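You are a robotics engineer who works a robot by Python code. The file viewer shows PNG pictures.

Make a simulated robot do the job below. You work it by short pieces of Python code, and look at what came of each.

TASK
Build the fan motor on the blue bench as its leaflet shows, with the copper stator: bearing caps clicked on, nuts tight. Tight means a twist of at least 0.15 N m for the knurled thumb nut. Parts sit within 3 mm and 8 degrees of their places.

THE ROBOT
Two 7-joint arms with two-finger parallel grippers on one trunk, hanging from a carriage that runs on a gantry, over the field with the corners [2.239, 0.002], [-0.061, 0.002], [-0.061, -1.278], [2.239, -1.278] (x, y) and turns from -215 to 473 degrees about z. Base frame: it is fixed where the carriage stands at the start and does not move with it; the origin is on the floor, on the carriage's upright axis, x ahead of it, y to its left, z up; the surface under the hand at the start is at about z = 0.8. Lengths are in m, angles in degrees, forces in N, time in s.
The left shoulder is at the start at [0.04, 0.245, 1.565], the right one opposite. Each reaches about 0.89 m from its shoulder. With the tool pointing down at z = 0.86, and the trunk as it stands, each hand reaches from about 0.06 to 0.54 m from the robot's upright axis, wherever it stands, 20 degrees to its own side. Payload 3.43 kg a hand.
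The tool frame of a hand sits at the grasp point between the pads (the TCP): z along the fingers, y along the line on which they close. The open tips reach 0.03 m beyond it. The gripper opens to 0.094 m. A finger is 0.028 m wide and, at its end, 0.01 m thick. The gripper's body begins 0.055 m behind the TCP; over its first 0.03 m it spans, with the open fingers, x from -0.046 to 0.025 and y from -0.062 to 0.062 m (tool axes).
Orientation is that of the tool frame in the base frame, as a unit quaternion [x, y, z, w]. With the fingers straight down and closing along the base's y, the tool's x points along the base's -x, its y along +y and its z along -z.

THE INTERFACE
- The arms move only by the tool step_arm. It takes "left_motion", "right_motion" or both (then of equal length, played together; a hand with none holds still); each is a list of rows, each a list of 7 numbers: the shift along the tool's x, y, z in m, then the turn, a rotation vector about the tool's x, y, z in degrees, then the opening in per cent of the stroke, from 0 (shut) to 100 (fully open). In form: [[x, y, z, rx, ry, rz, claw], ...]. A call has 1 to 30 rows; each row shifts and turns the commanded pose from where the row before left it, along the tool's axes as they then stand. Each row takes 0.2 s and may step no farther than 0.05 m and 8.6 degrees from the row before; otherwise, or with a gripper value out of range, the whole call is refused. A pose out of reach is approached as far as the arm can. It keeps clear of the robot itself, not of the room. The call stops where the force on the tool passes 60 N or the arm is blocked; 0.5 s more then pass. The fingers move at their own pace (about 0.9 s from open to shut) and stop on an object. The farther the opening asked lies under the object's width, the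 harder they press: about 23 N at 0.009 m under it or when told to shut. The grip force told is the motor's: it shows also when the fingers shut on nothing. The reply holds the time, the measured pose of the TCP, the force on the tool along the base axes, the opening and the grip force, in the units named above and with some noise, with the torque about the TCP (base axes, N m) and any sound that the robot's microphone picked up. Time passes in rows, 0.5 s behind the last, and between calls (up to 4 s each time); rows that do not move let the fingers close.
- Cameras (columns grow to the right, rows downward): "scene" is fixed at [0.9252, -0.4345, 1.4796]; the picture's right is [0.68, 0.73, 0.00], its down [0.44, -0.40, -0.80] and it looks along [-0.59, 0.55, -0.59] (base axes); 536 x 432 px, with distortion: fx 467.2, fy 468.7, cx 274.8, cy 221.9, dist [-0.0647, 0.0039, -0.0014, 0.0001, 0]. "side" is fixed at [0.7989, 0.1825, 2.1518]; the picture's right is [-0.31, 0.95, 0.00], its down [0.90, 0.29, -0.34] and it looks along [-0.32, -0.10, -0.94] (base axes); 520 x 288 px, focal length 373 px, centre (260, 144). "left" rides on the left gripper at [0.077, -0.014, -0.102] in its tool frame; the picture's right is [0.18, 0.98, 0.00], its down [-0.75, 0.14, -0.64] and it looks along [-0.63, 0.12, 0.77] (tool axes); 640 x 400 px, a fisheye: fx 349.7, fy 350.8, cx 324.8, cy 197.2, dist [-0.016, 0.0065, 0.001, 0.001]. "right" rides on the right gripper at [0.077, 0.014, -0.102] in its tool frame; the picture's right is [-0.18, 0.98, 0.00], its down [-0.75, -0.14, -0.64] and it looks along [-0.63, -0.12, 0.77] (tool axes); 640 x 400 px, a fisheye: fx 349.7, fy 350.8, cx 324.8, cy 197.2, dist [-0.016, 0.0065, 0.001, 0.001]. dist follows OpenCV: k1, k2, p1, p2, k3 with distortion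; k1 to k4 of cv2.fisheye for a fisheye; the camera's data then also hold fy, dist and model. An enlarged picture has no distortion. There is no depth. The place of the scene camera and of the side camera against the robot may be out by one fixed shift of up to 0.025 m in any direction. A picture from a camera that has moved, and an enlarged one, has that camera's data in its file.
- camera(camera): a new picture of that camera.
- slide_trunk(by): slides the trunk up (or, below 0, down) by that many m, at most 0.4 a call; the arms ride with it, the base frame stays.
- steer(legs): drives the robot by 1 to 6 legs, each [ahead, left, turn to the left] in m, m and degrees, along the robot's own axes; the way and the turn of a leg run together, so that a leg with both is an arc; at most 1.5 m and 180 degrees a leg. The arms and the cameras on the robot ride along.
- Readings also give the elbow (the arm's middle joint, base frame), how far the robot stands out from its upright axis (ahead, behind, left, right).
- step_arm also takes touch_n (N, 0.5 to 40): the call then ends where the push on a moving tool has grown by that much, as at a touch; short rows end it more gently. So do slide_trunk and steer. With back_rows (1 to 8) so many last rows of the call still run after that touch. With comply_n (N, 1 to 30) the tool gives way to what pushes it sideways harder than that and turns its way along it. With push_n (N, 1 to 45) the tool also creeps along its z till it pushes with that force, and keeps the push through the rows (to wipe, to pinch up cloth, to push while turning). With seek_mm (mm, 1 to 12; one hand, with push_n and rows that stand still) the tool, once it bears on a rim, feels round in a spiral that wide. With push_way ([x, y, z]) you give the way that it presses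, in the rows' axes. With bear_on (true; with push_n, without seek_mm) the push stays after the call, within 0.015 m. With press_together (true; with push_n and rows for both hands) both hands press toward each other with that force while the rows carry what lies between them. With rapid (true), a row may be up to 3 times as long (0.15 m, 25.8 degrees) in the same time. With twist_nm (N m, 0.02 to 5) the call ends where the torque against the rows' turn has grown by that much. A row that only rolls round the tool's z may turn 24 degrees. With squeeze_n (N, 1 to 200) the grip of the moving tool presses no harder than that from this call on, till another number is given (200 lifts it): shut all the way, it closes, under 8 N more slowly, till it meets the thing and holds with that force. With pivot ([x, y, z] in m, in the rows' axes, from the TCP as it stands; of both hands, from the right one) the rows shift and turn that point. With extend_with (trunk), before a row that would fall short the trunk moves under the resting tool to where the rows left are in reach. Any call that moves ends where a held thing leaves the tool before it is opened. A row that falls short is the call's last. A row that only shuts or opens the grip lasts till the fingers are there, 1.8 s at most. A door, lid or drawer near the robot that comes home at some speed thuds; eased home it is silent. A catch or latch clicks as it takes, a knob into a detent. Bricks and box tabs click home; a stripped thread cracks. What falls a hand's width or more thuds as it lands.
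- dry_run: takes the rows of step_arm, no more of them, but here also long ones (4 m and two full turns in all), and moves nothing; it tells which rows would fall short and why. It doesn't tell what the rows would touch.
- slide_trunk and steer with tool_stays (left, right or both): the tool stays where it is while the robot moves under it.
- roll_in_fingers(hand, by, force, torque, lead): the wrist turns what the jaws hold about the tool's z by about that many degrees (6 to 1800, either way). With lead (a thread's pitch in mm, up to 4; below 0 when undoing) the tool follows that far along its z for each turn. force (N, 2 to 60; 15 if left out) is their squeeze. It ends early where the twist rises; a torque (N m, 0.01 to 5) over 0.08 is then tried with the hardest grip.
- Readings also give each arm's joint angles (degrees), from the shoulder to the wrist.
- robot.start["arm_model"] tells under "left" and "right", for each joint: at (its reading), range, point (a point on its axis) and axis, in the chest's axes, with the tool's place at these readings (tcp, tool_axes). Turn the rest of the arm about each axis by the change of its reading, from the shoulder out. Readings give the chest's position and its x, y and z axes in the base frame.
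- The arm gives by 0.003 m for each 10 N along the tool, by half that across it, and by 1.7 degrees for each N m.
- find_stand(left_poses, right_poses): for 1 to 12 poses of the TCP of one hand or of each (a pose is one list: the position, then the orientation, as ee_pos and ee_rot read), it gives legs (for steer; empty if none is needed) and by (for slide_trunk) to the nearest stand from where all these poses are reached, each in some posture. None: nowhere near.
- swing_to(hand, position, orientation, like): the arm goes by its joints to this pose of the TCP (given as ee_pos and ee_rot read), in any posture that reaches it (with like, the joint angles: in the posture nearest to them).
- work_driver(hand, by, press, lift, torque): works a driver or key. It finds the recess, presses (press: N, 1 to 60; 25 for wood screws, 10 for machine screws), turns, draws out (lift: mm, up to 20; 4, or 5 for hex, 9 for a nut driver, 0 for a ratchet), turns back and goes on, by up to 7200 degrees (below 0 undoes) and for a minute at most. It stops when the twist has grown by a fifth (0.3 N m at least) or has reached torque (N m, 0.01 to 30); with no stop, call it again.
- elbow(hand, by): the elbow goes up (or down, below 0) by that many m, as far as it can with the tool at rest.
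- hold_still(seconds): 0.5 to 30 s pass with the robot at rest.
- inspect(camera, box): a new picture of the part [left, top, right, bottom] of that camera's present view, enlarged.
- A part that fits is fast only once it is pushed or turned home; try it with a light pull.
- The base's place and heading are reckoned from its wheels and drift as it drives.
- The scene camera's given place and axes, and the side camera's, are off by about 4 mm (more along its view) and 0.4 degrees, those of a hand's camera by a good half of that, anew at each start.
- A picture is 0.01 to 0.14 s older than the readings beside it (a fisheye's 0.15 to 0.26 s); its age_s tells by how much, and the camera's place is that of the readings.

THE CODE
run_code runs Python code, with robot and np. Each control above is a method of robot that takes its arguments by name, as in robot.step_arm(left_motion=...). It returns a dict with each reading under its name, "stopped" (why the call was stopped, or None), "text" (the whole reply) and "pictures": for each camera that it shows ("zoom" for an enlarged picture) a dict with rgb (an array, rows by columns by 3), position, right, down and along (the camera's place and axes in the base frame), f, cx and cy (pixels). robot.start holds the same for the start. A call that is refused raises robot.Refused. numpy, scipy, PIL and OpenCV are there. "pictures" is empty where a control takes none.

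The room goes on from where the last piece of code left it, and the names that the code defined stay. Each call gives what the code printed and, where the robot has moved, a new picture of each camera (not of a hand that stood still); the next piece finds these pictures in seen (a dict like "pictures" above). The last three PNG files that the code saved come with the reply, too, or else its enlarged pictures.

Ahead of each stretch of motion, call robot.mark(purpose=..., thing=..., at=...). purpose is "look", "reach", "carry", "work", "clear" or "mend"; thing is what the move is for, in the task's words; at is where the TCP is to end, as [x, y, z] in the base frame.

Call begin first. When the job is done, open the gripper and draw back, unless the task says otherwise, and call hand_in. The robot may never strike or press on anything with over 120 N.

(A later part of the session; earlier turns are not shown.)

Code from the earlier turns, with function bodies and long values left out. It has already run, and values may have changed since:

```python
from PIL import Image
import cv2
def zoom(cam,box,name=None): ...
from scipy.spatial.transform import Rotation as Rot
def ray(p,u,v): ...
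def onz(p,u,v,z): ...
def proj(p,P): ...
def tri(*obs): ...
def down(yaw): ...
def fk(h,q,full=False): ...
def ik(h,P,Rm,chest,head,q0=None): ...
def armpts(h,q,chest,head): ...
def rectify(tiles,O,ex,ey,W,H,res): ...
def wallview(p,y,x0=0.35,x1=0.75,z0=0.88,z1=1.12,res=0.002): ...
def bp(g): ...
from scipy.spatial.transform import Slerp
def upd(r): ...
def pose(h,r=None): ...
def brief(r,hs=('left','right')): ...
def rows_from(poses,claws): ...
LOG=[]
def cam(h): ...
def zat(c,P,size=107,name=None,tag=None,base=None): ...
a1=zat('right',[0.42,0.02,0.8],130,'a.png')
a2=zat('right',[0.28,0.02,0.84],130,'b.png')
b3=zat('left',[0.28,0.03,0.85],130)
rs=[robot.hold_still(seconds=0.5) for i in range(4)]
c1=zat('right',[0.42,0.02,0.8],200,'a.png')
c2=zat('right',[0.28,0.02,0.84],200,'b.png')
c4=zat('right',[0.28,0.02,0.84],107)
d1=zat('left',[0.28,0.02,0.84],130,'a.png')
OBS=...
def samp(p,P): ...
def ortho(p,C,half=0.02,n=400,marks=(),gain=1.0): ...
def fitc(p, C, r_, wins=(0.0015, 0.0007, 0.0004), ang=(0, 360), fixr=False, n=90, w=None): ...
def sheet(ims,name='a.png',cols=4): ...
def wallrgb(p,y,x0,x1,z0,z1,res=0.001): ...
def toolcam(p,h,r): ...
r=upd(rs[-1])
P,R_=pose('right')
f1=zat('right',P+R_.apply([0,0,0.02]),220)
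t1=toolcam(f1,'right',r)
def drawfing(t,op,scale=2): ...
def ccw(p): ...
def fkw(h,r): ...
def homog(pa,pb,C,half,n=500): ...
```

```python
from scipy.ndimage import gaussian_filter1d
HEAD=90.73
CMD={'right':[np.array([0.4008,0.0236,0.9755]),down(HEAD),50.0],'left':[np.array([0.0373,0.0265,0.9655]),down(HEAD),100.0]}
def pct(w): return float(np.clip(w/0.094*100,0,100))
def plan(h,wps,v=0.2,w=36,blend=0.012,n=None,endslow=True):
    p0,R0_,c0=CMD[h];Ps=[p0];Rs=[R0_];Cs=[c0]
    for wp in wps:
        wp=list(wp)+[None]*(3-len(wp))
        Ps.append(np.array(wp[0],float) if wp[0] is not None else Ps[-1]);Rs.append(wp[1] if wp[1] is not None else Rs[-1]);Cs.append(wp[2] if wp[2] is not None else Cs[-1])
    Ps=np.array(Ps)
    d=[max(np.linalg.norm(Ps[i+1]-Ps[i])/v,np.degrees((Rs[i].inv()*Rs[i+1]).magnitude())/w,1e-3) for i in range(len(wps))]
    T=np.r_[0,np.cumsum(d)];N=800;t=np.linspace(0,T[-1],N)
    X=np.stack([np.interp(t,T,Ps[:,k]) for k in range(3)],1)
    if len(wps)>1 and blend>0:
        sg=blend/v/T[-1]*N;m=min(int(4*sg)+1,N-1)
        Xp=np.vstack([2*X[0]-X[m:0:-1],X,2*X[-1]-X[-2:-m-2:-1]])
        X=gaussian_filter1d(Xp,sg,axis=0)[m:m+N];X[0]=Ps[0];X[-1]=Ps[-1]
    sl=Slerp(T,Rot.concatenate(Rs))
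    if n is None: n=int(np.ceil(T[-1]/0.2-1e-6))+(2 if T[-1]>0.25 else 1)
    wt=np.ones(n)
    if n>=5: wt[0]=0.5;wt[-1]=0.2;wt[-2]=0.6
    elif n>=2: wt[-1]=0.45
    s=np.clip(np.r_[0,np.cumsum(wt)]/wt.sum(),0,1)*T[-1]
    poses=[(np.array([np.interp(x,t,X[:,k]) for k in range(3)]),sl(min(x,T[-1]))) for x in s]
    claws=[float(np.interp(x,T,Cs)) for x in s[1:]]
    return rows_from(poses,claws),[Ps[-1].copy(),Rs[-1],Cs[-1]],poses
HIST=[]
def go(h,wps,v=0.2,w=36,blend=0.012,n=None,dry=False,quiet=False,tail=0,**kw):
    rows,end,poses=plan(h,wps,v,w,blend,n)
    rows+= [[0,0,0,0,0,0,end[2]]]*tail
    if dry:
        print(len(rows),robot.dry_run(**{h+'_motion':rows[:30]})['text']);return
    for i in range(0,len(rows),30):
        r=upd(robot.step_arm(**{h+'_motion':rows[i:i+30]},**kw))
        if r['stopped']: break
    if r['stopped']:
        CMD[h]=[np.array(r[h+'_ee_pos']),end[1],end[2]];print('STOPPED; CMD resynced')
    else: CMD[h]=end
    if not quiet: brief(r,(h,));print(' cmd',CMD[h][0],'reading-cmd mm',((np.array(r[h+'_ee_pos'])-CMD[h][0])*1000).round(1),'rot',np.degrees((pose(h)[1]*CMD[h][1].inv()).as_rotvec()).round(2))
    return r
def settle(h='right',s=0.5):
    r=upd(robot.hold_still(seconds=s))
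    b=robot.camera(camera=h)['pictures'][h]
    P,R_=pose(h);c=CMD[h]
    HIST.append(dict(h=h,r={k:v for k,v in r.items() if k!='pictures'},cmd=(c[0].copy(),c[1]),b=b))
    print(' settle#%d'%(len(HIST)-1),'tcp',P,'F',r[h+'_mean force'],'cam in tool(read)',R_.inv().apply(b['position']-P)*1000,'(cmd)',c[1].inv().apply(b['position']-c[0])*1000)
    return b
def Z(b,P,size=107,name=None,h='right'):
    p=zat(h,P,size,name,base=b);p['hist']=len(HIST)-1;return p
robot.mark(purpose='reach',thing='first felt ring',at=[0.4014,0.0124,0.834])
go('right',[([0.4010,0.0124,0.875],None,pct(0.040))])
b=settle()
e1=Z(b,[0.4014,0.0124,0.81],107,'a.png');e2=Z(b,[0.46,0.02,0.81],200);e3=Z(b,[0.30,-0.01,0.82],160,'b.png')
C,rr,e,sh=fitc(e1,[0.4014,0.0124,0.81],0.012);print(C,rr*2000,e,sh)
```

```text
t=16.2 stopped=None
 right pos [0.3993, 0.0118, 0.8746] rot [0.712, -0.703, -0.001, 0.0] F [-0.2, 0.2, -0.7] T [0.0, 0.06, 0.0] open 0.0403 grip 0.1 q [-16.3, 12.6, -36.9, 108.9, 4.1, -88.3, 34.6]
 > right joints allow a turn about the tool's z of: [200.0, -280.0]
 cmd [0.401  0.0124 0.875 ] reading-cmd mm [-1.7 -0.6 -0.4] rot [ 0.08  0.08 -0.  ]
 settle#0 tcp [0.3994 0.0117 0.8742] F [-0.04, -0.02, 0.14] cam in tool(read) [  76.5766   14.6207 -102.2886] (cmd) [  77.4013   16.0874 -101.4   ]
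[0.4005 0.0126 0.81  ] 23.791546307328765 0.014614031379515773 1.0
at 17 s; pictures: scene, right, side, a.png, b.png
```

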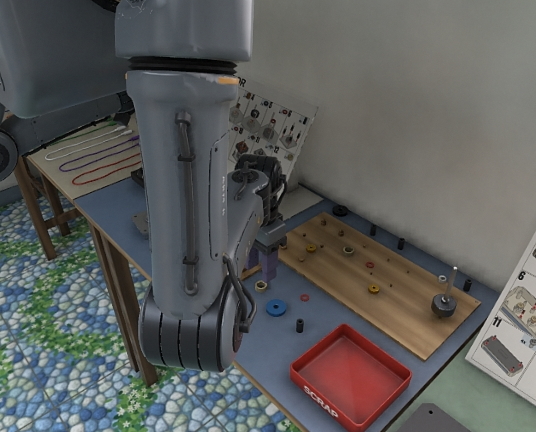

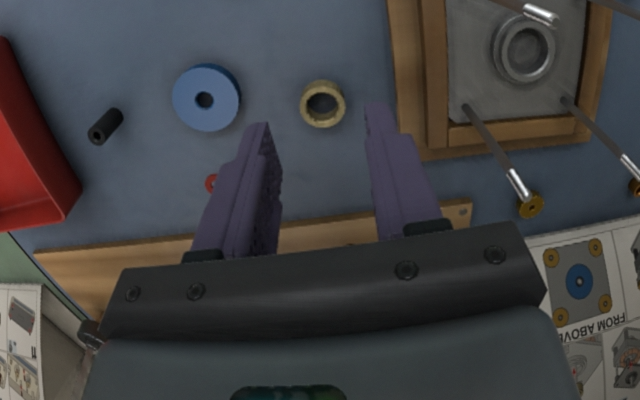

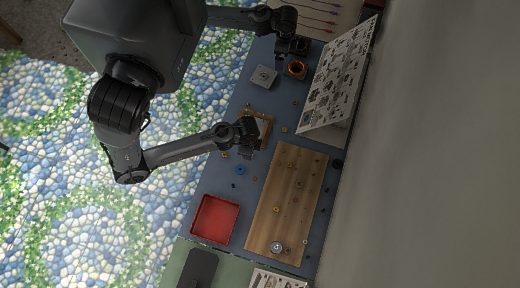

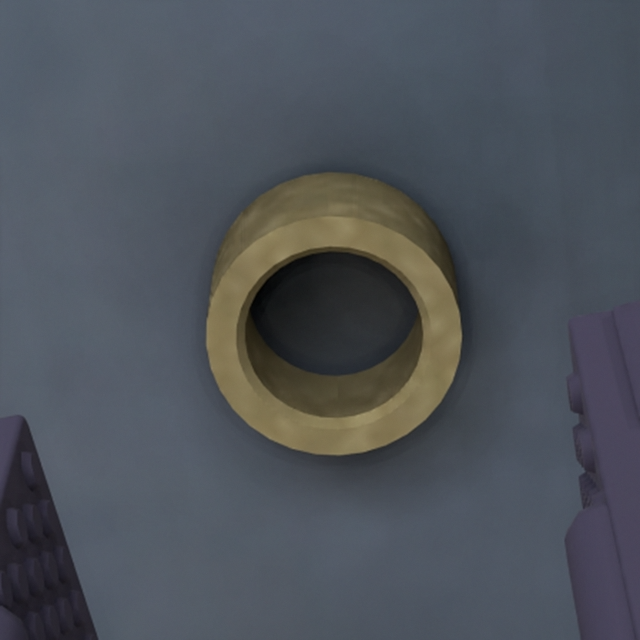

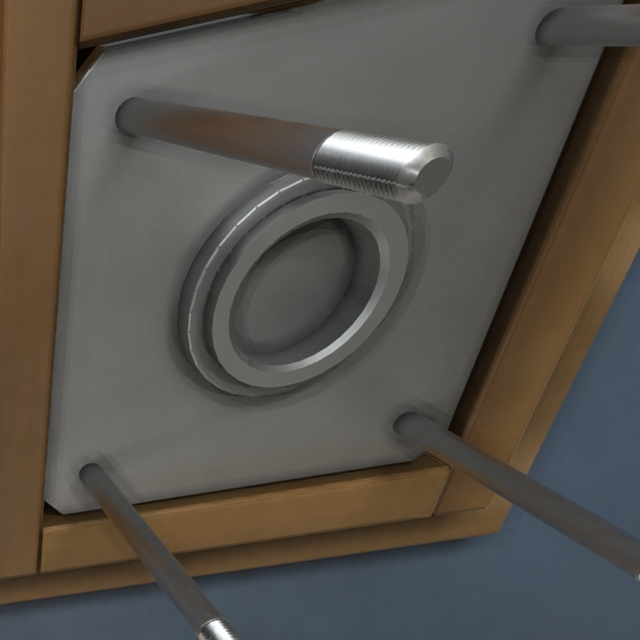

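```python
def scanz(p,C,r_,ang,z0,z1,n=101,top=3):
    a=np.radians(np.arange(ang[0],ang[1],2.));zs=np.linspace(z0,z1,n)
    P=np.stack([np.broadcast_to(C[0]+r_*np.cos(a),(n,len(a))),np.broadcast_to(C[1]+r_*np.sin(a),(n,len(a))),np.broadcast_to(zs[:,None],(n,len(a)))],-1)
    S=samp(p,P);G=np.linalg.norm(np.nanmean(np.gradient(S,axis=0),1),axis=1)
    pk=[i for i in range(1,n-1) if G[i]>G[i-1] and G[i]>=G[i+1]];pk.sort(key=lambda i:-G[i])
    return [(round(zs[i],4),round(float(G[i]),1)) for i in pk[:top]]
C,rr,e,sh=fitc(e1,[0.4005,0.0126,0.8095],0.012)
print(C,rr,scanz(e1,C,rr,(210,300),0.79,0.807))
print('inner',fitc(e1,C,0.0082),fitc(e1,C,0.0075,wins=(0.0004,)))
ims=[]
for z in (0.82,):
  for p in (c4,e3,d1):
    C0=onz(p,*{id(c4):proj(c4,[0.2922,-0.0112,0.82])[0],id(e3):(310,288),id(d1):(218,140)}[id(p)],z)
    C,rr,e,sh=fitc(p,C0,0.0163);print('seat outer',C,rr*2000,e,sh)
    C2,r2,e,sh=fitc(p,C,0.0132,wins=(0.0008,0.0004));print('   inner',C2,r2*2000,e,sh)
    ims.append(ortho(p,C,0.024,500,[(C,rr),(C2,r2)]))
sheet(ims,cols=3)
```

```text
[0.4005 0.0128 0.8095] 0.011931522787628138 [(np.float64(0.799), 6.5), (np.float64(0.8002), 1.5), (np.float64(0.7961), 1.1)]
inner (array([0.4006, 0.0122, 0.8095]), np.float64(0.008521659394014062), 0.08049105945217433, 0.6444444444444445) (array([0.4005, 0.0131, 0.8095]), np.float64(0.0076197440284258705), 0.09651462023614132, 0.6444444444444445)
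seat outer [ 0.2917 -0.0116  0.82  ] 32.750997790274624 0.03258931101079651 0.9402985074626866
   inner [ 0.2916 -0.0116  0.82  ] 26.979034223810697 0.030040098952242508 0.9866666666666667
seat outer [ 0.2907 -0.0114  0.82  ] 32.88103606877965 0.046595544100478184 0.8333333333333334
   inner [ 0.2906 -0.0113  0.82  ] 27.046199865161764 0.03633703121148739 0.9555555555555556
seat outer [ 0.2917 -0.0077  0.82  ] 33.45587611363854 0.08477519408962506 0.7222222222222222
   inner [ 0.2918 -0.0078  0.82  ] 27.407765263591973 0.09194567389764816 0.7
at 17 s; pictures: a.png
```

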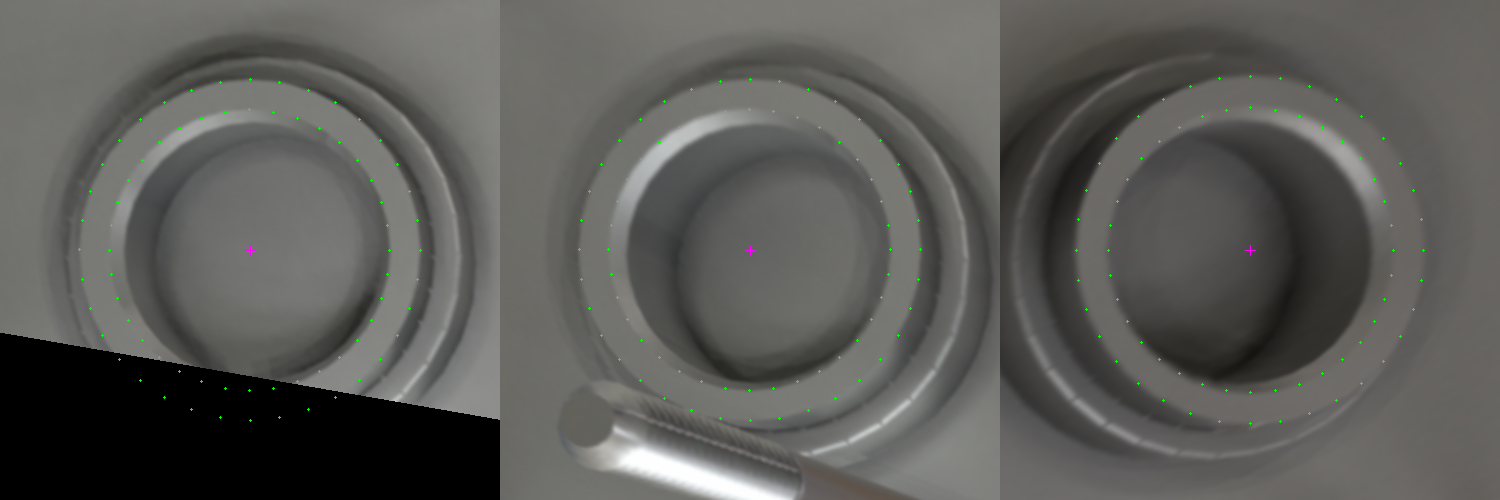

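```python
def grip(h,c=0.0,sq=None,quiet=False):
    kw={} if sq is None else dict(squeeze_n=sq)
    r=upd(robot.step_arm(**{h+'_motion':[[0,0,0,0,0,0,c]]},**kw));CMD[h][2]=c
    if not quiet: brief(r,(h,))
    return r
go('right',[([0.4005,0.0128,0.835],None,pct(0.034))],v=0.1)
grip('right',0,12)
b=settle()
g1=Z(b,[0.4005,0.0128,0.8095],107,'a.png')
C,rr,e,sh=fitc(g1,[0.4005,0.0128,0.8095],0.012,ang=[(50,130),(230,310)]);print(C,rr*2000,e,sh)
print('inner',fitc(g1,C,0.0085,wins=(0.0005,0.0003)))
```

```text
t=17.9 stopped=None
 right pos [0.3997, 0.0144, 0.8357] rot [0.712, -0.703, 0.0, -0.001] F [-0.1, 0.0, -0.1] T [0.01, 0.01, -0.02] open 0.0342 grip 0.1 q [-15.5, 11.3, -36.4, 101.5, 3.9, -82.4, 34.1]
 > right joints allow a turn about the tool's z of: [140.0, -350.0]
 cmd [0.4005 0.0128 0.835 ] reading-cmd mm [-0.8  1.6  0.7] rot [ 0.08 -0.08 -0.  ]
t=19.3 stopped=None
 right pos [0.3998, 0.0143, 0.8357] rot [0.712, -0.703, 0.0, -0.001] F [-0.6, -0.2, -0.7] T [-0.01, -0.02, -0.03] open 0.0232 grip 11.4 q [-15.5, 11.3, -36.4, 101.5, 3.9, -82.4, 34.1]
 > right joints allow a turn about the tool's z of: [140.0, -350.0]
 settle#1 tcp [0.3998 0.0143 0.8357] F [-0.07, -0.07, 0.05] cam in tool(read) [  77.2599   15.841  -101.9312] (cmd) [  75.8938   16.6683 -102.5   ]
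[0.4    0.0125 0.8095] 23.773081298796495 0.023542503566897043 0.9074074074074074
inner (array([0.3999, 0.012 , 0.8095]), np.float64(0.008268621120191595), 0.019471995240449153, 0.9444444444444444)
at 20 s; pictures: scene, right, side, a.png
```

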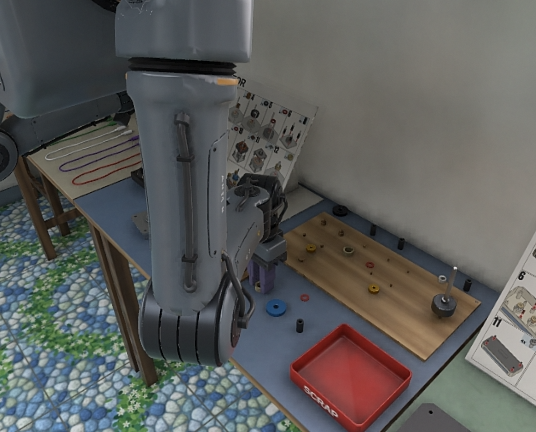

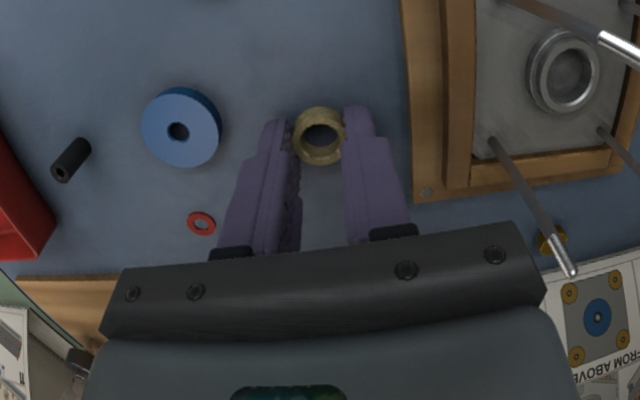

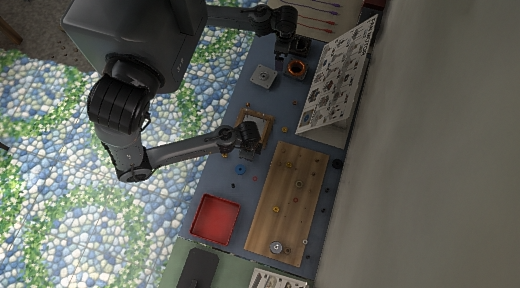

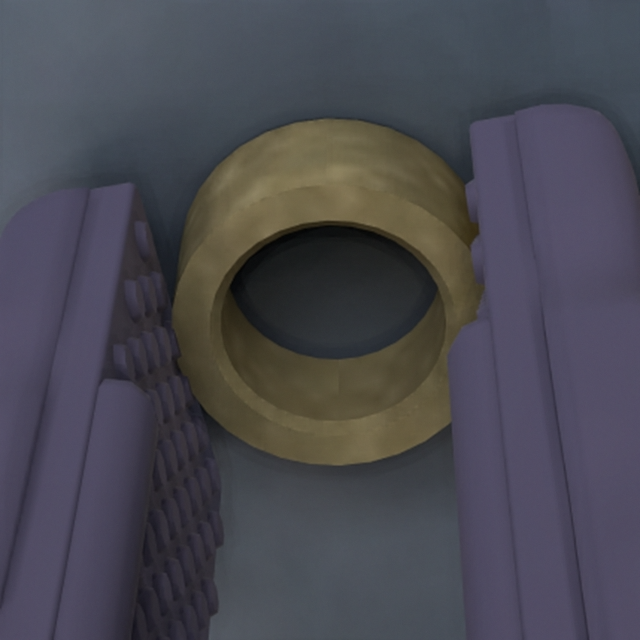

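```python
RM={'right':np.array([t1['right'],t1['down'],t1['along']]).T}
Ms=[pose('right',x['r'])[1].inv().as_matrix()@ccw(x['b']) for x in HIST]+[RM['right']]
RM['right']=Rot.from_matrix(np.array(Ms)).mean()
TM={'right':np.array([0.0771,0.0155,-0.1022])}
def hand(p,h='right'):
    R_=Rot.from_matrix(ccw(p))*RM[h].inv()
    return p['position']-R_.apply(TM[h]),R_
def totool(p,X,h='right'):
    P,R_=hand(p,h);return R_.inv().apply(np.array(X)-P)
def toworld(p,x,h='right'):
    P,R_=hand(p,h);return P+R_.apply(x)
def fitR(p,C,r_,true_r,**kw):
    # fit, then slide along the view ray till the radius is the known one
    C,rr,e,sh=fitc(p,C,r_,**kw);o=p['position']
    return o+(C-o)*true_r/rr,rr,e,sh
ring_t=totool(g1,C);print('ring top in tool',ring_t*1000)
robot.mark(purpose='carry',thing='first felt ring to the seat of the base',at=[0.2907,-0.0114,0.859])
go('right',[([0.399,0.010,0.858],),([0.372,-0.0105,0.868],),([0.300,-0.0105,0.866],),([0.2907,-0.0105,0.860],)],v=0.14,blend=0.006)
b=settle()
g2=Z(b,[0.2907,-0.0114,0.826],130,'a.png')
Cs,rs_,e,sh=fitc(g2,[0.2905,-0.0114,0.82],0.0164,ang=(200,340));print('seat',Cs,rs_*2000,e,sh)
Cr,rr,e,sh=fitc(g2,toworld(g2,ring_t),0.0119,ang=[(50,130),(230,310)]);print('ring',Cr,rr*2000,e,sh,totool(g2,Cr)*1000)
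print(hand(g2)[0])
```

```text
ring top in tool [ 1.7051 -0.6361 25.9303]
t=21.9 stopped=None
 right pos [0.2902, -0.0094, 0.8597] rot [0.712, -0.703, 0.0, -0.001] F [-0.4, -0.2, 0.1] T [0.05, 0.01, 0.02] open 0.0230 grip 11.0 q [-5.2, 7.4, -56.4, 96.9, 9.9, -87.8, 46.9]
 > right joints allow a turn about the tool's z of: [160.0, -360.0]
 cmd [ 0.2907 -0.0105  0.86  ] reading-cmd mm [-0.5  1.1 -0.3] rot [ 0.08 -0.08 -0.  ]
 settle#2 tcp [ 0.2902 -0.0093  0.8595] F [-0.18, -0.07, -0.03] cam in tool(read) [  77.1713   14.9398 -101.9298] (cmd) [  76.1078   15.5709 -101.3   ]
seat [ 0.2907 -0.0114  0.82  ] 33.40890771502587 0.05869104616176152 0.6555555555555556
ring [ 0.2914 -0.011   0.8333] 23.770406701288856 0.02431489430618737 0.9074074074074074 [ 1.7644 -0.6589 25.9302]
[ 0.2907 -0.0093  0.8593]
at 22 s; pictures: scene, right, side, a.png
```

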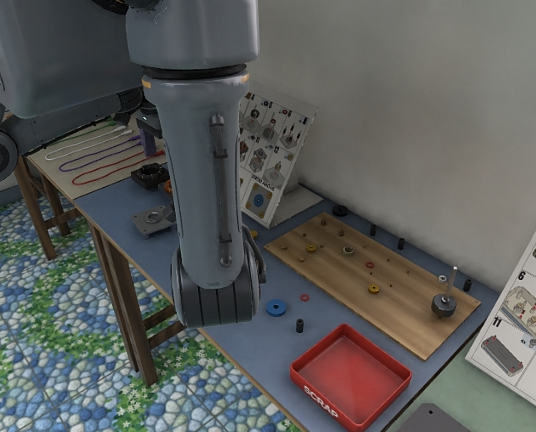

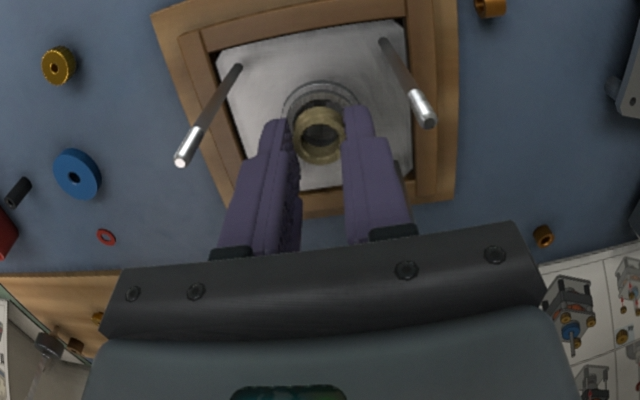

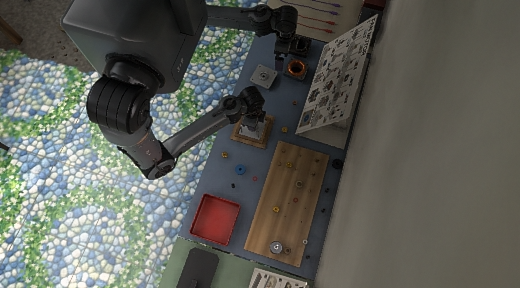

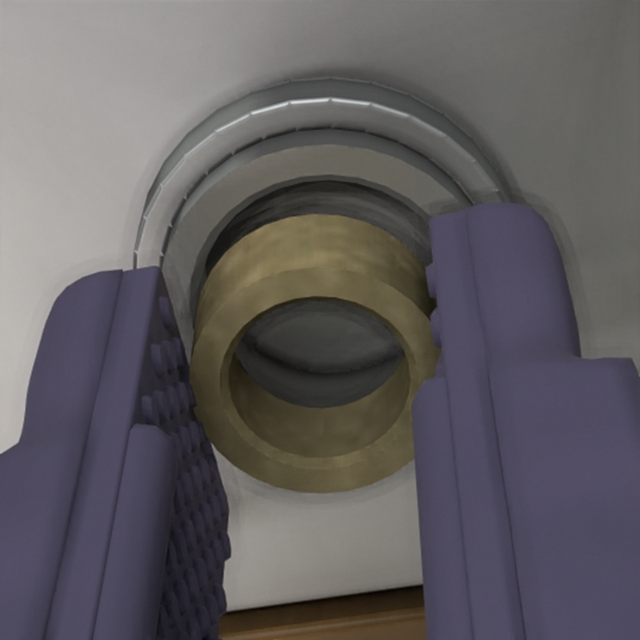

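```python
print(fitc(g2,[0.2907,-0.0114,0.82],0.0135,ang=(205,335),wins=(0.0008,0.0004)))
Cs=fitc(g2,[0.2907,-0.0114,0.82],0.0135,ang=(205,335),wins=(0.0008,0.0004),fixr=True);print(Cs)
Cs=Cs[0]
g3=Z(b,[0.324,-0.044,0.86],170,'a.png');g4=Z(b,[0.258,-0.044,0.86],170,'b.png');g5=Z(b,[0.2,-0.058,0.808],107,'c.png');g6=Z(b,[0.14,0.118,0.808],107);g7=Z(b,[0.425,-0.075,0.808],107);g8=Z(b,[0.47,0.02,0.808],150)
print(Cs-Cr)
```

```text
(array([ 0.2905, -0.0118,  0.82  ]), np.float64(0.01343267400242182), 0.019546714464767356, 0.9333333333333333)
(array([ 0.2905, -0.0117,  0.82  ]), 0.0135, 0.01794354501143732, 0.9444444444444444)
[-0.0009 -0.0007 -0.0133]
at 22 s; pictures: a.png, b.png, c.png
```

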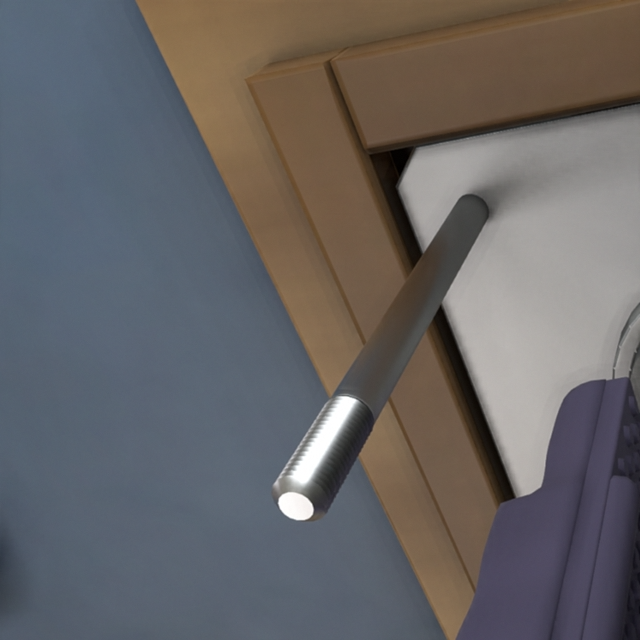

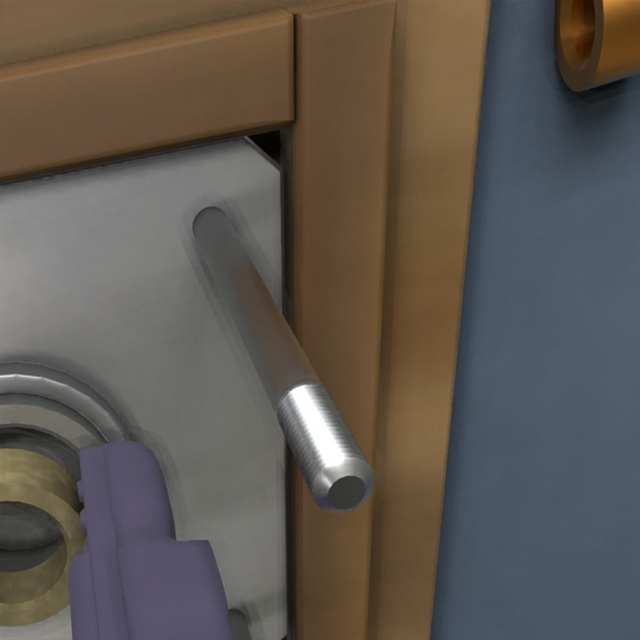

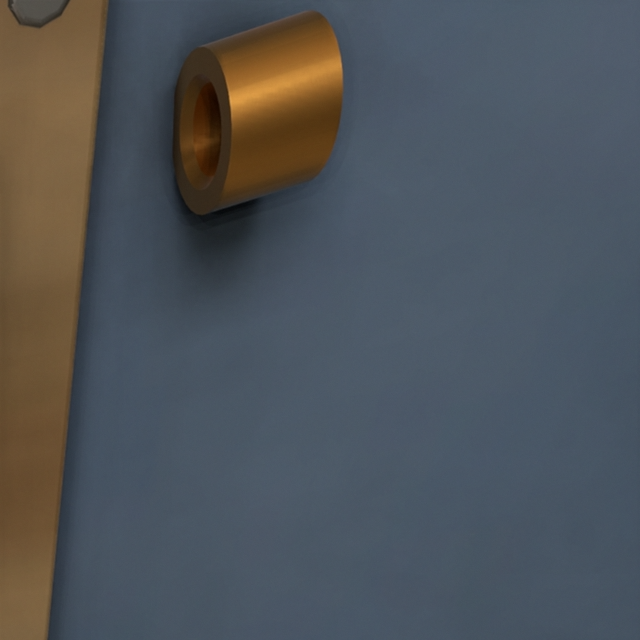

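```python
def rel(h,d): return CMD[h][0]+np.array(d,float)
robot.mark(purpose='carry',thing='first felt ring into the seat',at=list(rel('right',[-0.0009,-0.0007,-0.0083])))
go('right',[(rel('right',[-0.0009,-0.0007,-0.002]),),(rel('right',[-0.0009,-0.0007,-0.0083]),)],v=0.015,blend=0,touch_n=4)
b=settle()
g9=Z(b,[0.2907,-0.0114,0.822],130,'a.png')
Cs=fitc(g9,[0.2905,-0.0117,0.82],0.0135,ang=(205,335),wins=(0.0008,0.0004),fixr=True);print(Cs)
Cr,rr,e,sh=fitc(g9,toworld(g9,ring_t),0.0119,ang=[(50,130),(230,310)]);print('ring',Cr,rr*2000,e,sh,totool(g9,Cr)*1000)
```

```text
STOPPED; CMD resynced
t=23.6 stopped=stopped in row 4 (right hand): the force on the tool changed by as much as was asked; the commanded pose now lies on the row's line, as far along as the tool got
 right pos [0.288, -0.0094, 0.8549] rot [0.712, -0.703, 0.0, -0.001] F [-0.7, 0.0, 0.0] T [0.0, 0.0, -0.02] open 0.0230 grip 11.3 q [-5.1, 7.1, -56.6, 95.9, 10.0, -87.2, 47.0]
 > right joints allow a turn about the tool's z of: [150.0, -360.0]
 > stopped in row 4 (right hand): the force on the tool changed by as much as was asked; the commanded pose now lies on the row's line, as far along as the tool got
 cmd [ 0.288  -0.0094  0.8549] reading-cmd mm [0. 0. 0.] rot [ 0.08 -0.08 -0.  ]
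 settle#3 tcp [ 0.2896 -0.0095  0.8566] F [0.21, -0.36, 0.1] cam in tool(read) [ 80.1627  15.881  -99.7354] (cmd) [  80.4227   14.4258 -101.3   ]
(array([ 0.2901, -0.0128,  0.82  ]), 0.0135, 0.16504998406638352, 0.4777777777777778)
ring [ 0.29   -0.014   0.8282] 23.79539064557846 0.031318912435809865 0.8703703703703703 [ 1.5981 -0.686  25.9306]
at 24 s; pictures: scene, right, side, a.png
```

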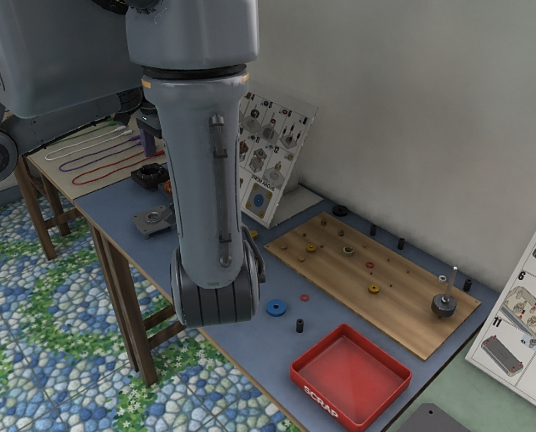

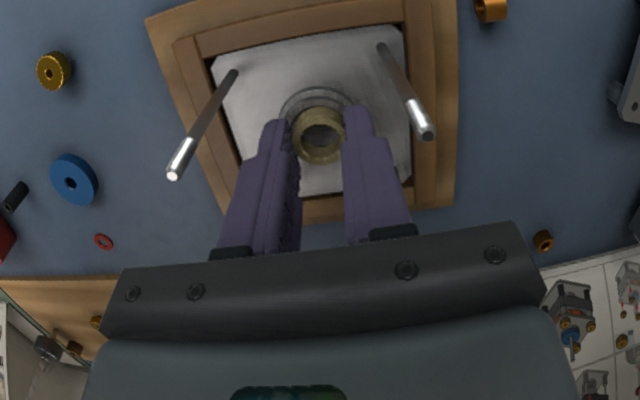

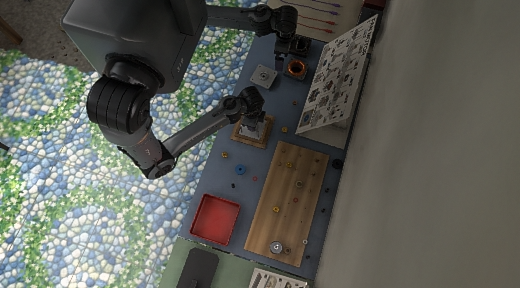

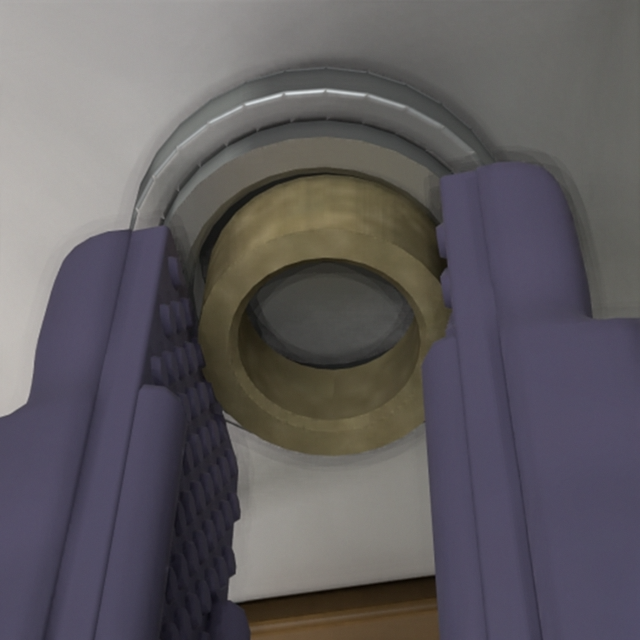

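```python
def fitg(p,C,r_,span=0.004,step=0.0003,ang=(0,360),w=None,**kw):
    # coarse search for the centre, then the fine fit
    a=np.radians(np.linspace(ang[0],ang[1],60,endpoint=False)) if np.isscalar(ang[0]) else np.radians(np.concatenate([np.arange(x,y,4.) for x,y in ang]))
    U=np.stack([np.cos(a),np.sin(a),0*a],1);g=np.arange(-span,span+1e-9,step)
    X,Y=np.meshgrid(g,g);O=np.stack([X.ravel(),Y.ravel(),0*X.ravel()],1)+np.array(C,float)
    d=max(step*0.8,0.00015)
    D=samp(p,O[:,None,:]+U[None]*(r_+d))-samp(p,O[:,None,:]+U[None]*(r_-d))
    G=np.linalg.norm(D,axis=2) if w is None else np.clip(D@np.array(w,float),0,None)
    sc_=np.sqrt(np.nan_to_num(G)).mean(1)
    kw.setdefault('wins',(0.0006,0.0003))
    return fitc(p,O[sc_.argmax()],r_,ang=ang,w=w,**kw)
Cs=fitg(g9,[0.2901,-0.0135,0.82],0.0135,ang=(205,335),span=0.002,w=(1,1,1),fixr=True);print(Cs)
print(fitc(g9,Cs[0],0.0135,ang=(205,335),wins=(0.0004,),w=(1,1,1)))
print('seat in tool g2',totool(g2,[0.2905,-0.0117,0.82])*1000,'g9',totool(g9,Cs[0])*1000)
g10=Z(b,[0.324,-0.044,0.86],170);g11=Z(b,[0.258,-0.044,0.86],170);g12=Z(b,[0.47,0.02,0.808],150)
for pp in (g8,g12):
    Cb=fitg(pp,[0.463,-0.004,0.808],0.0193,span=0.005,step=0.0005);print(Cb,totool(pp,Cb[0])*1000)
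sheet([ortho(g9,Cs[0],0.022,600,[(Cs[0],0.0135),(Cr,0.0119)]),cv2.resize(g10['rgb'],(600,600)),cv2.resize(g11['rgb'],(600,600))],cols=3)
print(np.degrees(Rot.from_matrix(ccw(g9)@ccw(g2).T).as_rotvec()))
```

```text
(array([ 0.2905, -0.0142,  0.82  ]), 0.0135, 0.02639709595445884, 0.9666666666666667)
(array([ 0.2905, -0.0144,  0.82  ]), np.float64(0.01332627463803821), 0.01829793421623087, 0.9777777777777777)
seat in tool g2 [ 2.4896  0.2273 39.2676] g9 [ 1.8248 -1.1763 34.1749]
(array([ 0.4608, -0.0043,  0.808 ]), np.float64(0.019193069586263566), 0.07696943894447243, 0.7333333333333333) [  -2.626  -170.1041   51.4337]
(array([ 0.4596, -0.007 ,  0.808 ]), np.float64(0.019078066461736893), 0.0964532473574399, 0.7888888888888889) [  -3.1145 -170.3836   46.4706]
[-0.0058 -0.0446  0.0197]
at 24 s; pictures: a.png
```

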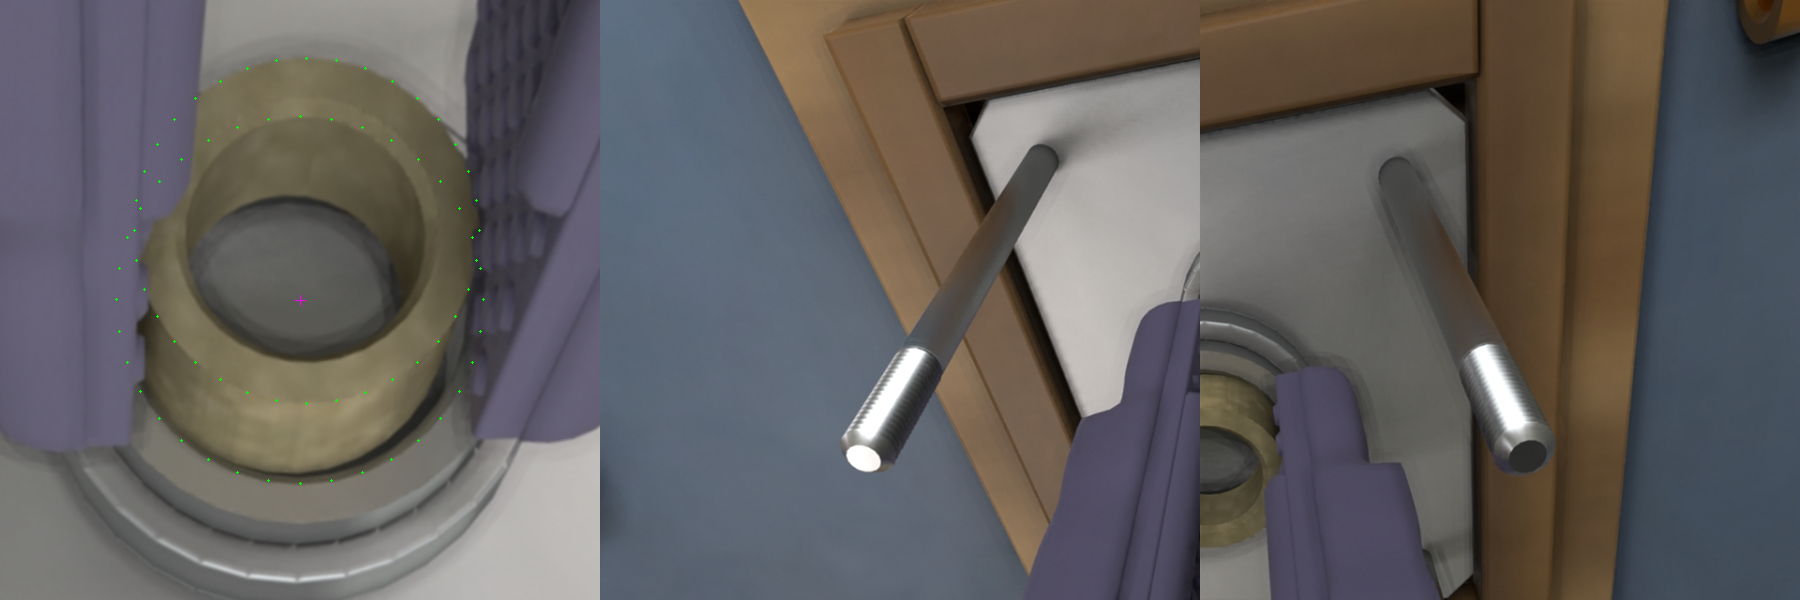

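```python
CMD['right'][0]=np.array([0.2898,-0.0112,0.8557])
def go(h,wps,v=0.2,w=36,blend=0.012,n=None,dry=False,quiet=False,tail=0,**kw):
    rows,end,poses=plan(h,wps,v,w,blend,n)
    rows+= [[0,0,0,0,0,0,end[2]]]*tail
    if dry:
        print(len(rows),robot.dry_run(**{h+'_motion':rows[:30]})['text']);return
    for i in range(0,len(rows),30):
        r=upd(robot.step_arm(**{h+'_motion':rows[i:i+30]},**kw))
        if r['stopped']: break
    if r['stopped']:
        Q=np.vstack([np.linspace(a[0],b_[0],50) for a,b_ in zip(poses[:-1],poses[1:])])
        k=np.linalg.norm(Q-np.array(r[h+'_ee_pos']),axis=1).argmin()
        CMD[h]=[Q[k],poses[min(k//50+1,len(poses)-1)][1],end[2]]
    else: CMD[h]=end
    if not quiet:
        print('t=%.1f'%r['time'],h,'STOP:' if r['stopped'] else '',r['stopped'] or '','cmd',CMD[h][0],'read-cmd',((np.array(r[h+'_ee_pos'])-CMD[h][0])*1000).round(1),'rot',np.degrees((pose(h)[1]*CMD[h][1].inv()).as_rotvec()).round(1),'F',r[h+'_wrist_force'],'open',r[h+'_opening'],r[h+'_grasp_force'])
        extra(r)
    return r
def extra(r):
    known=('time','left_','right_','trunk travel','robot x','stands out','chest','right joints','left joints','stopped in')
    for l in r['text'].split('\n'):
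        if l.strip() and not l.startswith(known): print(' > '+l)
go('right',[(rel('right',[0.0005,0.0003,-0.0005]),),(rel('right',[0.0005,0.0003,-0.0042]),)],v=0.012,blend=0,touch_n=10)
b=settle()
g9=Z(b,[0.2907,-0.0114,0.822],130,'a.png')
```

```text
t=25.2 right   cmd [ 0.2903 -0.0109  0.8515] read-cmd [-1.9 -0.1  0.2] rot [ 0.1 -0.1 -0. ] F [-0.5, -0.1, -0.9] open 0.023 11.1
 settle#4 tcp [ 0.2883 -0.011   0.8518] F [0.49, -0.05, -0.29] cam in tool(read) [  76.9962   13.0381 -101.4269] (cmd) [  77.2128   15.185  -101.6   ]
at 26 s; pictures: scene, right, side, a.png
```

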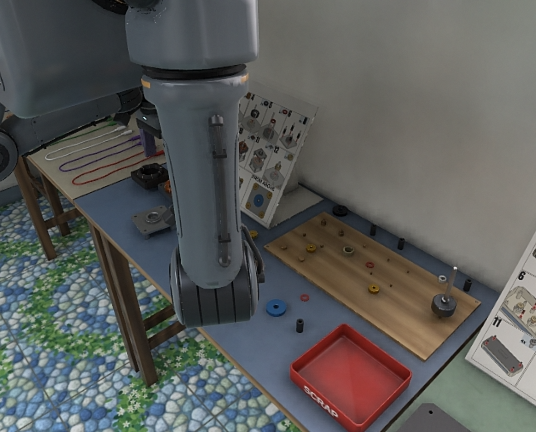

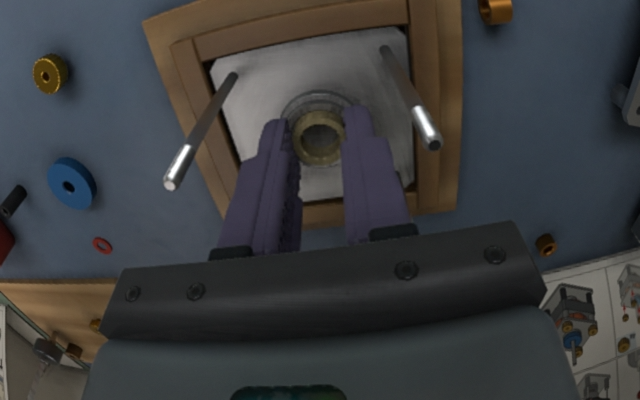

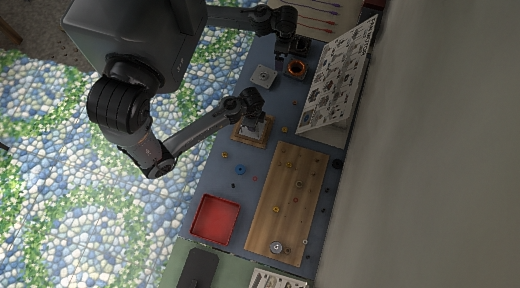

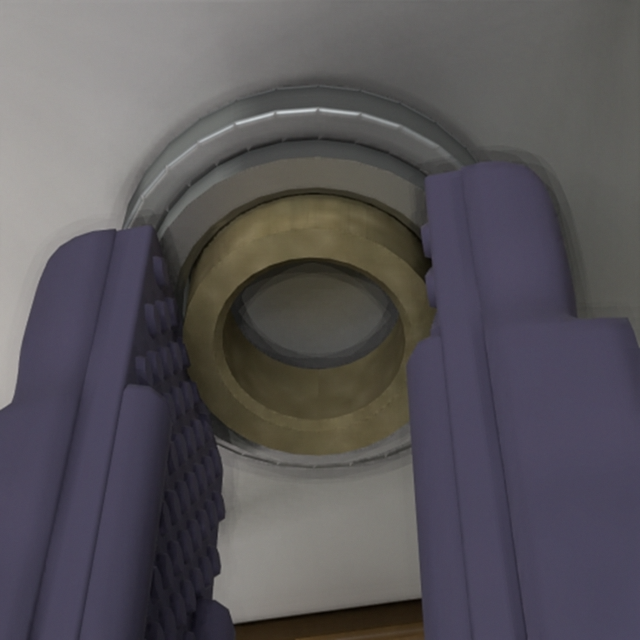

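```python
robot.mark(purpose='clear',thing='first felt ring',at=list(rel('right',[0,0,0.03])))
grip('right',pct(0.034),quiet=True)
go('right',[(rel('right',[0,0,0.03]),None,pct(0.045))],v=0.12)
b=settle()
h1=Z(b,[0.2907,-0.0114,0.82],107,'a.png')
Cs=fitg(h1,[0.2905,-0.0117,0.82],0.0164,span=0.003);print(Cs)
Cf=fitg(h1,Cs[0],0.0083,span=0.002);print(Cf)
Cf=fitg(h1,Cs[0],0.0119,span=0.001);print(Cf)
h2=Z(b,[0.324,-0.044,0.87],170);h3=Z(b,[0.258,-0.044,0.87],170);h4=Z(b,[0.14,0.118,0.808],107)
```

```text
t=28.2 right   cmd [ 0.2903 -0.0109  0.8815] read-cmd [-1.1  0.2  1.5] rot [ 0.2  0.2 -0. ] F [-0.6, -0.2, 0.1] open 0.0479 0.1
 settle#5 tcp [ 0.2891 -0.0107  0.883 ] F [0.04, -0.31, 0.04] cam in tool(read) [  78.7436   13.9912 -101.4855] (cmd) [  78.8165   14.9054 -102.8   ]
(array([ 0.2912, -0.0134,  0.82  ]), np.float64(0.016366490301476425), 0.02381078552212562, 0.9444444444444444)
(array([ 0.2913, -0.0135,  0.82  ]), np.float64(0.008388139812773376), 0.015878564418085606, 0.9111111111111111)
(array([ 0.2914, -0.0131,  0.82  ]), np.float64(0.012057628767834333), 0.016512434044570895, 0.9666666666666667)
at 29 s; pictures: scene, right, side, a.png
```

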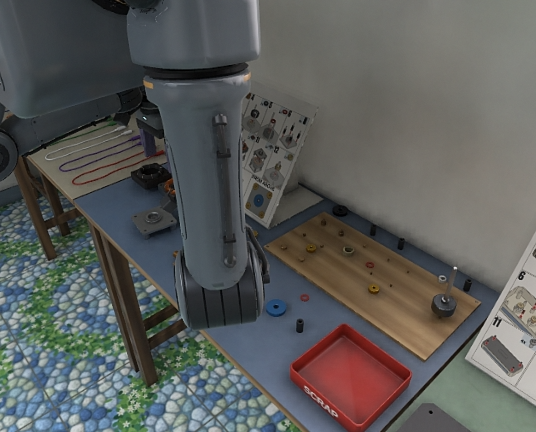

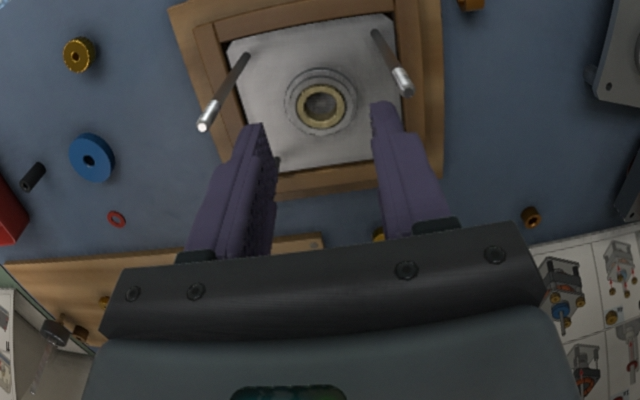

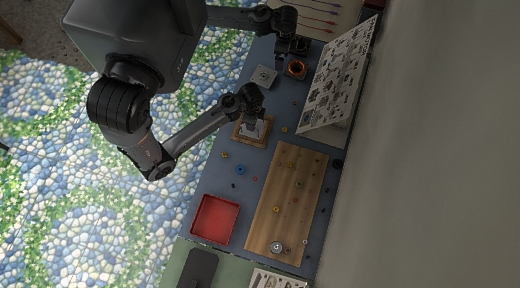

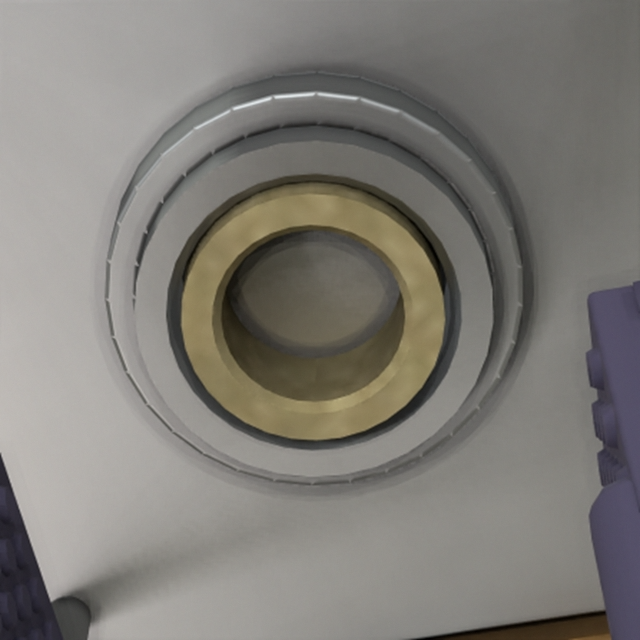

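```python
def repose(p,cmd=None,rot='cmd'):
    h=p['cam'];c=cmd or HIST[p['hist']]['cmd'];q=dict(p)
    R_=c[1] if rot=='cmd' else Rot.from_matrix(ccw(p))*RM[h].inv()
    M=(R_*RM[h]).as_matrix();q['right'],q['down'],q['along']=M[:,0],M[:,1],M[:,2]
    q['position']=c[0]+R_.apply(TM[h]);return q
TM['right']=np.array([0.0771,0.01615,-0.1022])
for p,ang,r_ in ((e3,(0,360),0.0135),(g2,(205,335),0.01345),(g9,(205,335),0.01345),(h1,(0,360),0.0135)):
    o=[]
    for q in (p,repose(p),repose(p,rot='given')):
        C,rr,e,sh=fitg(q,[0.291,-0.012,0.82],r_,ang=ang,span=0.003,w=(1,1,1));o.append((C[:2].round(4).tolist(),round(rr*2000,2)))
    print(p['hist'],o,np.degrees((hand(p)[1]*HIST[p['hist']]['cmd'][1].inv()).as_rotvec()).round(2))
```

```text
0 [([0.2908, -0.0114], np.float64(26.74)), ([0.2919, -0.0118], np.float64(26.71)), ([0.2917, -0.0117], np.float64(26.49))] [ 0.06  0.08 -0.01]
2 [([0.2905, -0.0118], np.float64(26.82)), ([0.2899, -0.0127], np.float64(26.98)), ([0.29, -0.0126], np.float64(26.94))] [ 0.12 -0.05  0.04]
4 [([0.2915, -0.0122], np.float64(26.74)), ([0.2903, -0.012], np.float64(26.82)), ([0.2903, -0.012], np.float64(26.83))] [ 0.1  -0.03 -0.11]
5 [([0.2913, -0.0134], np.float64(26.93)), ([0.2904, -0.0124], np.float64(26.81)), ([0.2902, -0.0122], np.float64(26.82))] [ 0.11  0.17 -0.03]
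at 29 s; pictures: none, as the robot has not moved
```

```python
def Z(b,P,size=107,name=None,h='right'):
    # enlarged picture round world point P, with the camera's place taken from the commanded pose
    k=max(i for i,x in enumerate(HIST) if x['h']==h)
    b=dict(b);b['cam']=h;b['hist']=k;b2=repose(b)
    p=zat(h,P,size,name,base=b2);p['hist']=k
    q=repose(p);LOG[-1]=q;return q
G6,H4=repose(g6),repose(h4)
ims=[]
for p in (G6,H4):
    C,rr,e,sh=fitg(p,[0.14,0.118,0.811],0.0075,span=0.008,step=0.0004);print(C,rr*2000,e,sh);ims.append(ortho(p,C,0.02,400,[(C,rr)]))
# offsets of the fixed cameras from parts already measured
zs=zoom('side',[300,140,380,200]);zc_=zoom('scene',[310,185,400,255]);zb_=zoom('scene',[230,265,320,335])
ims+=[ortho(zs,np.array([0.335,0.342,0.808]),0.03,400,gain=2),ortho(zc_,np.array([0.335,0.342,0.808]),0.03,400,gain=2)]
sheet(ims)
print('side cap',fitg(zs,[0.335,0.342,0.808],0.0193,span=0.012,step=0.0007,wins=(0.001,)))
zs2=zoom('side',[215,140,295,200])
print('side blue',fitg(zs2,[0.461,-0.004,0.808],0.0193,span=0.012,step=0.0007,wins=(0.001,)))
```

```text
[0.1396 0.1104 0.811 ] 14.30380504838868 0.16001636571829486 0.5
[0.1424 0.11   0.811 ] 14.686930219691154 0.1354703655083332 0.5333333333333333
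side cap (array([0.3228, 0.3343, 0.808 ]), np.float64(0.019694756431867893), 0.14208102178730164, 0.5222222222222223)
side blue (array([ 0.456 , -0.0062,  0.808 ]), np.float64(0.019601438146640504), 0.08235211472159415, 0.7)
at 29 s; pictures: a.png
```

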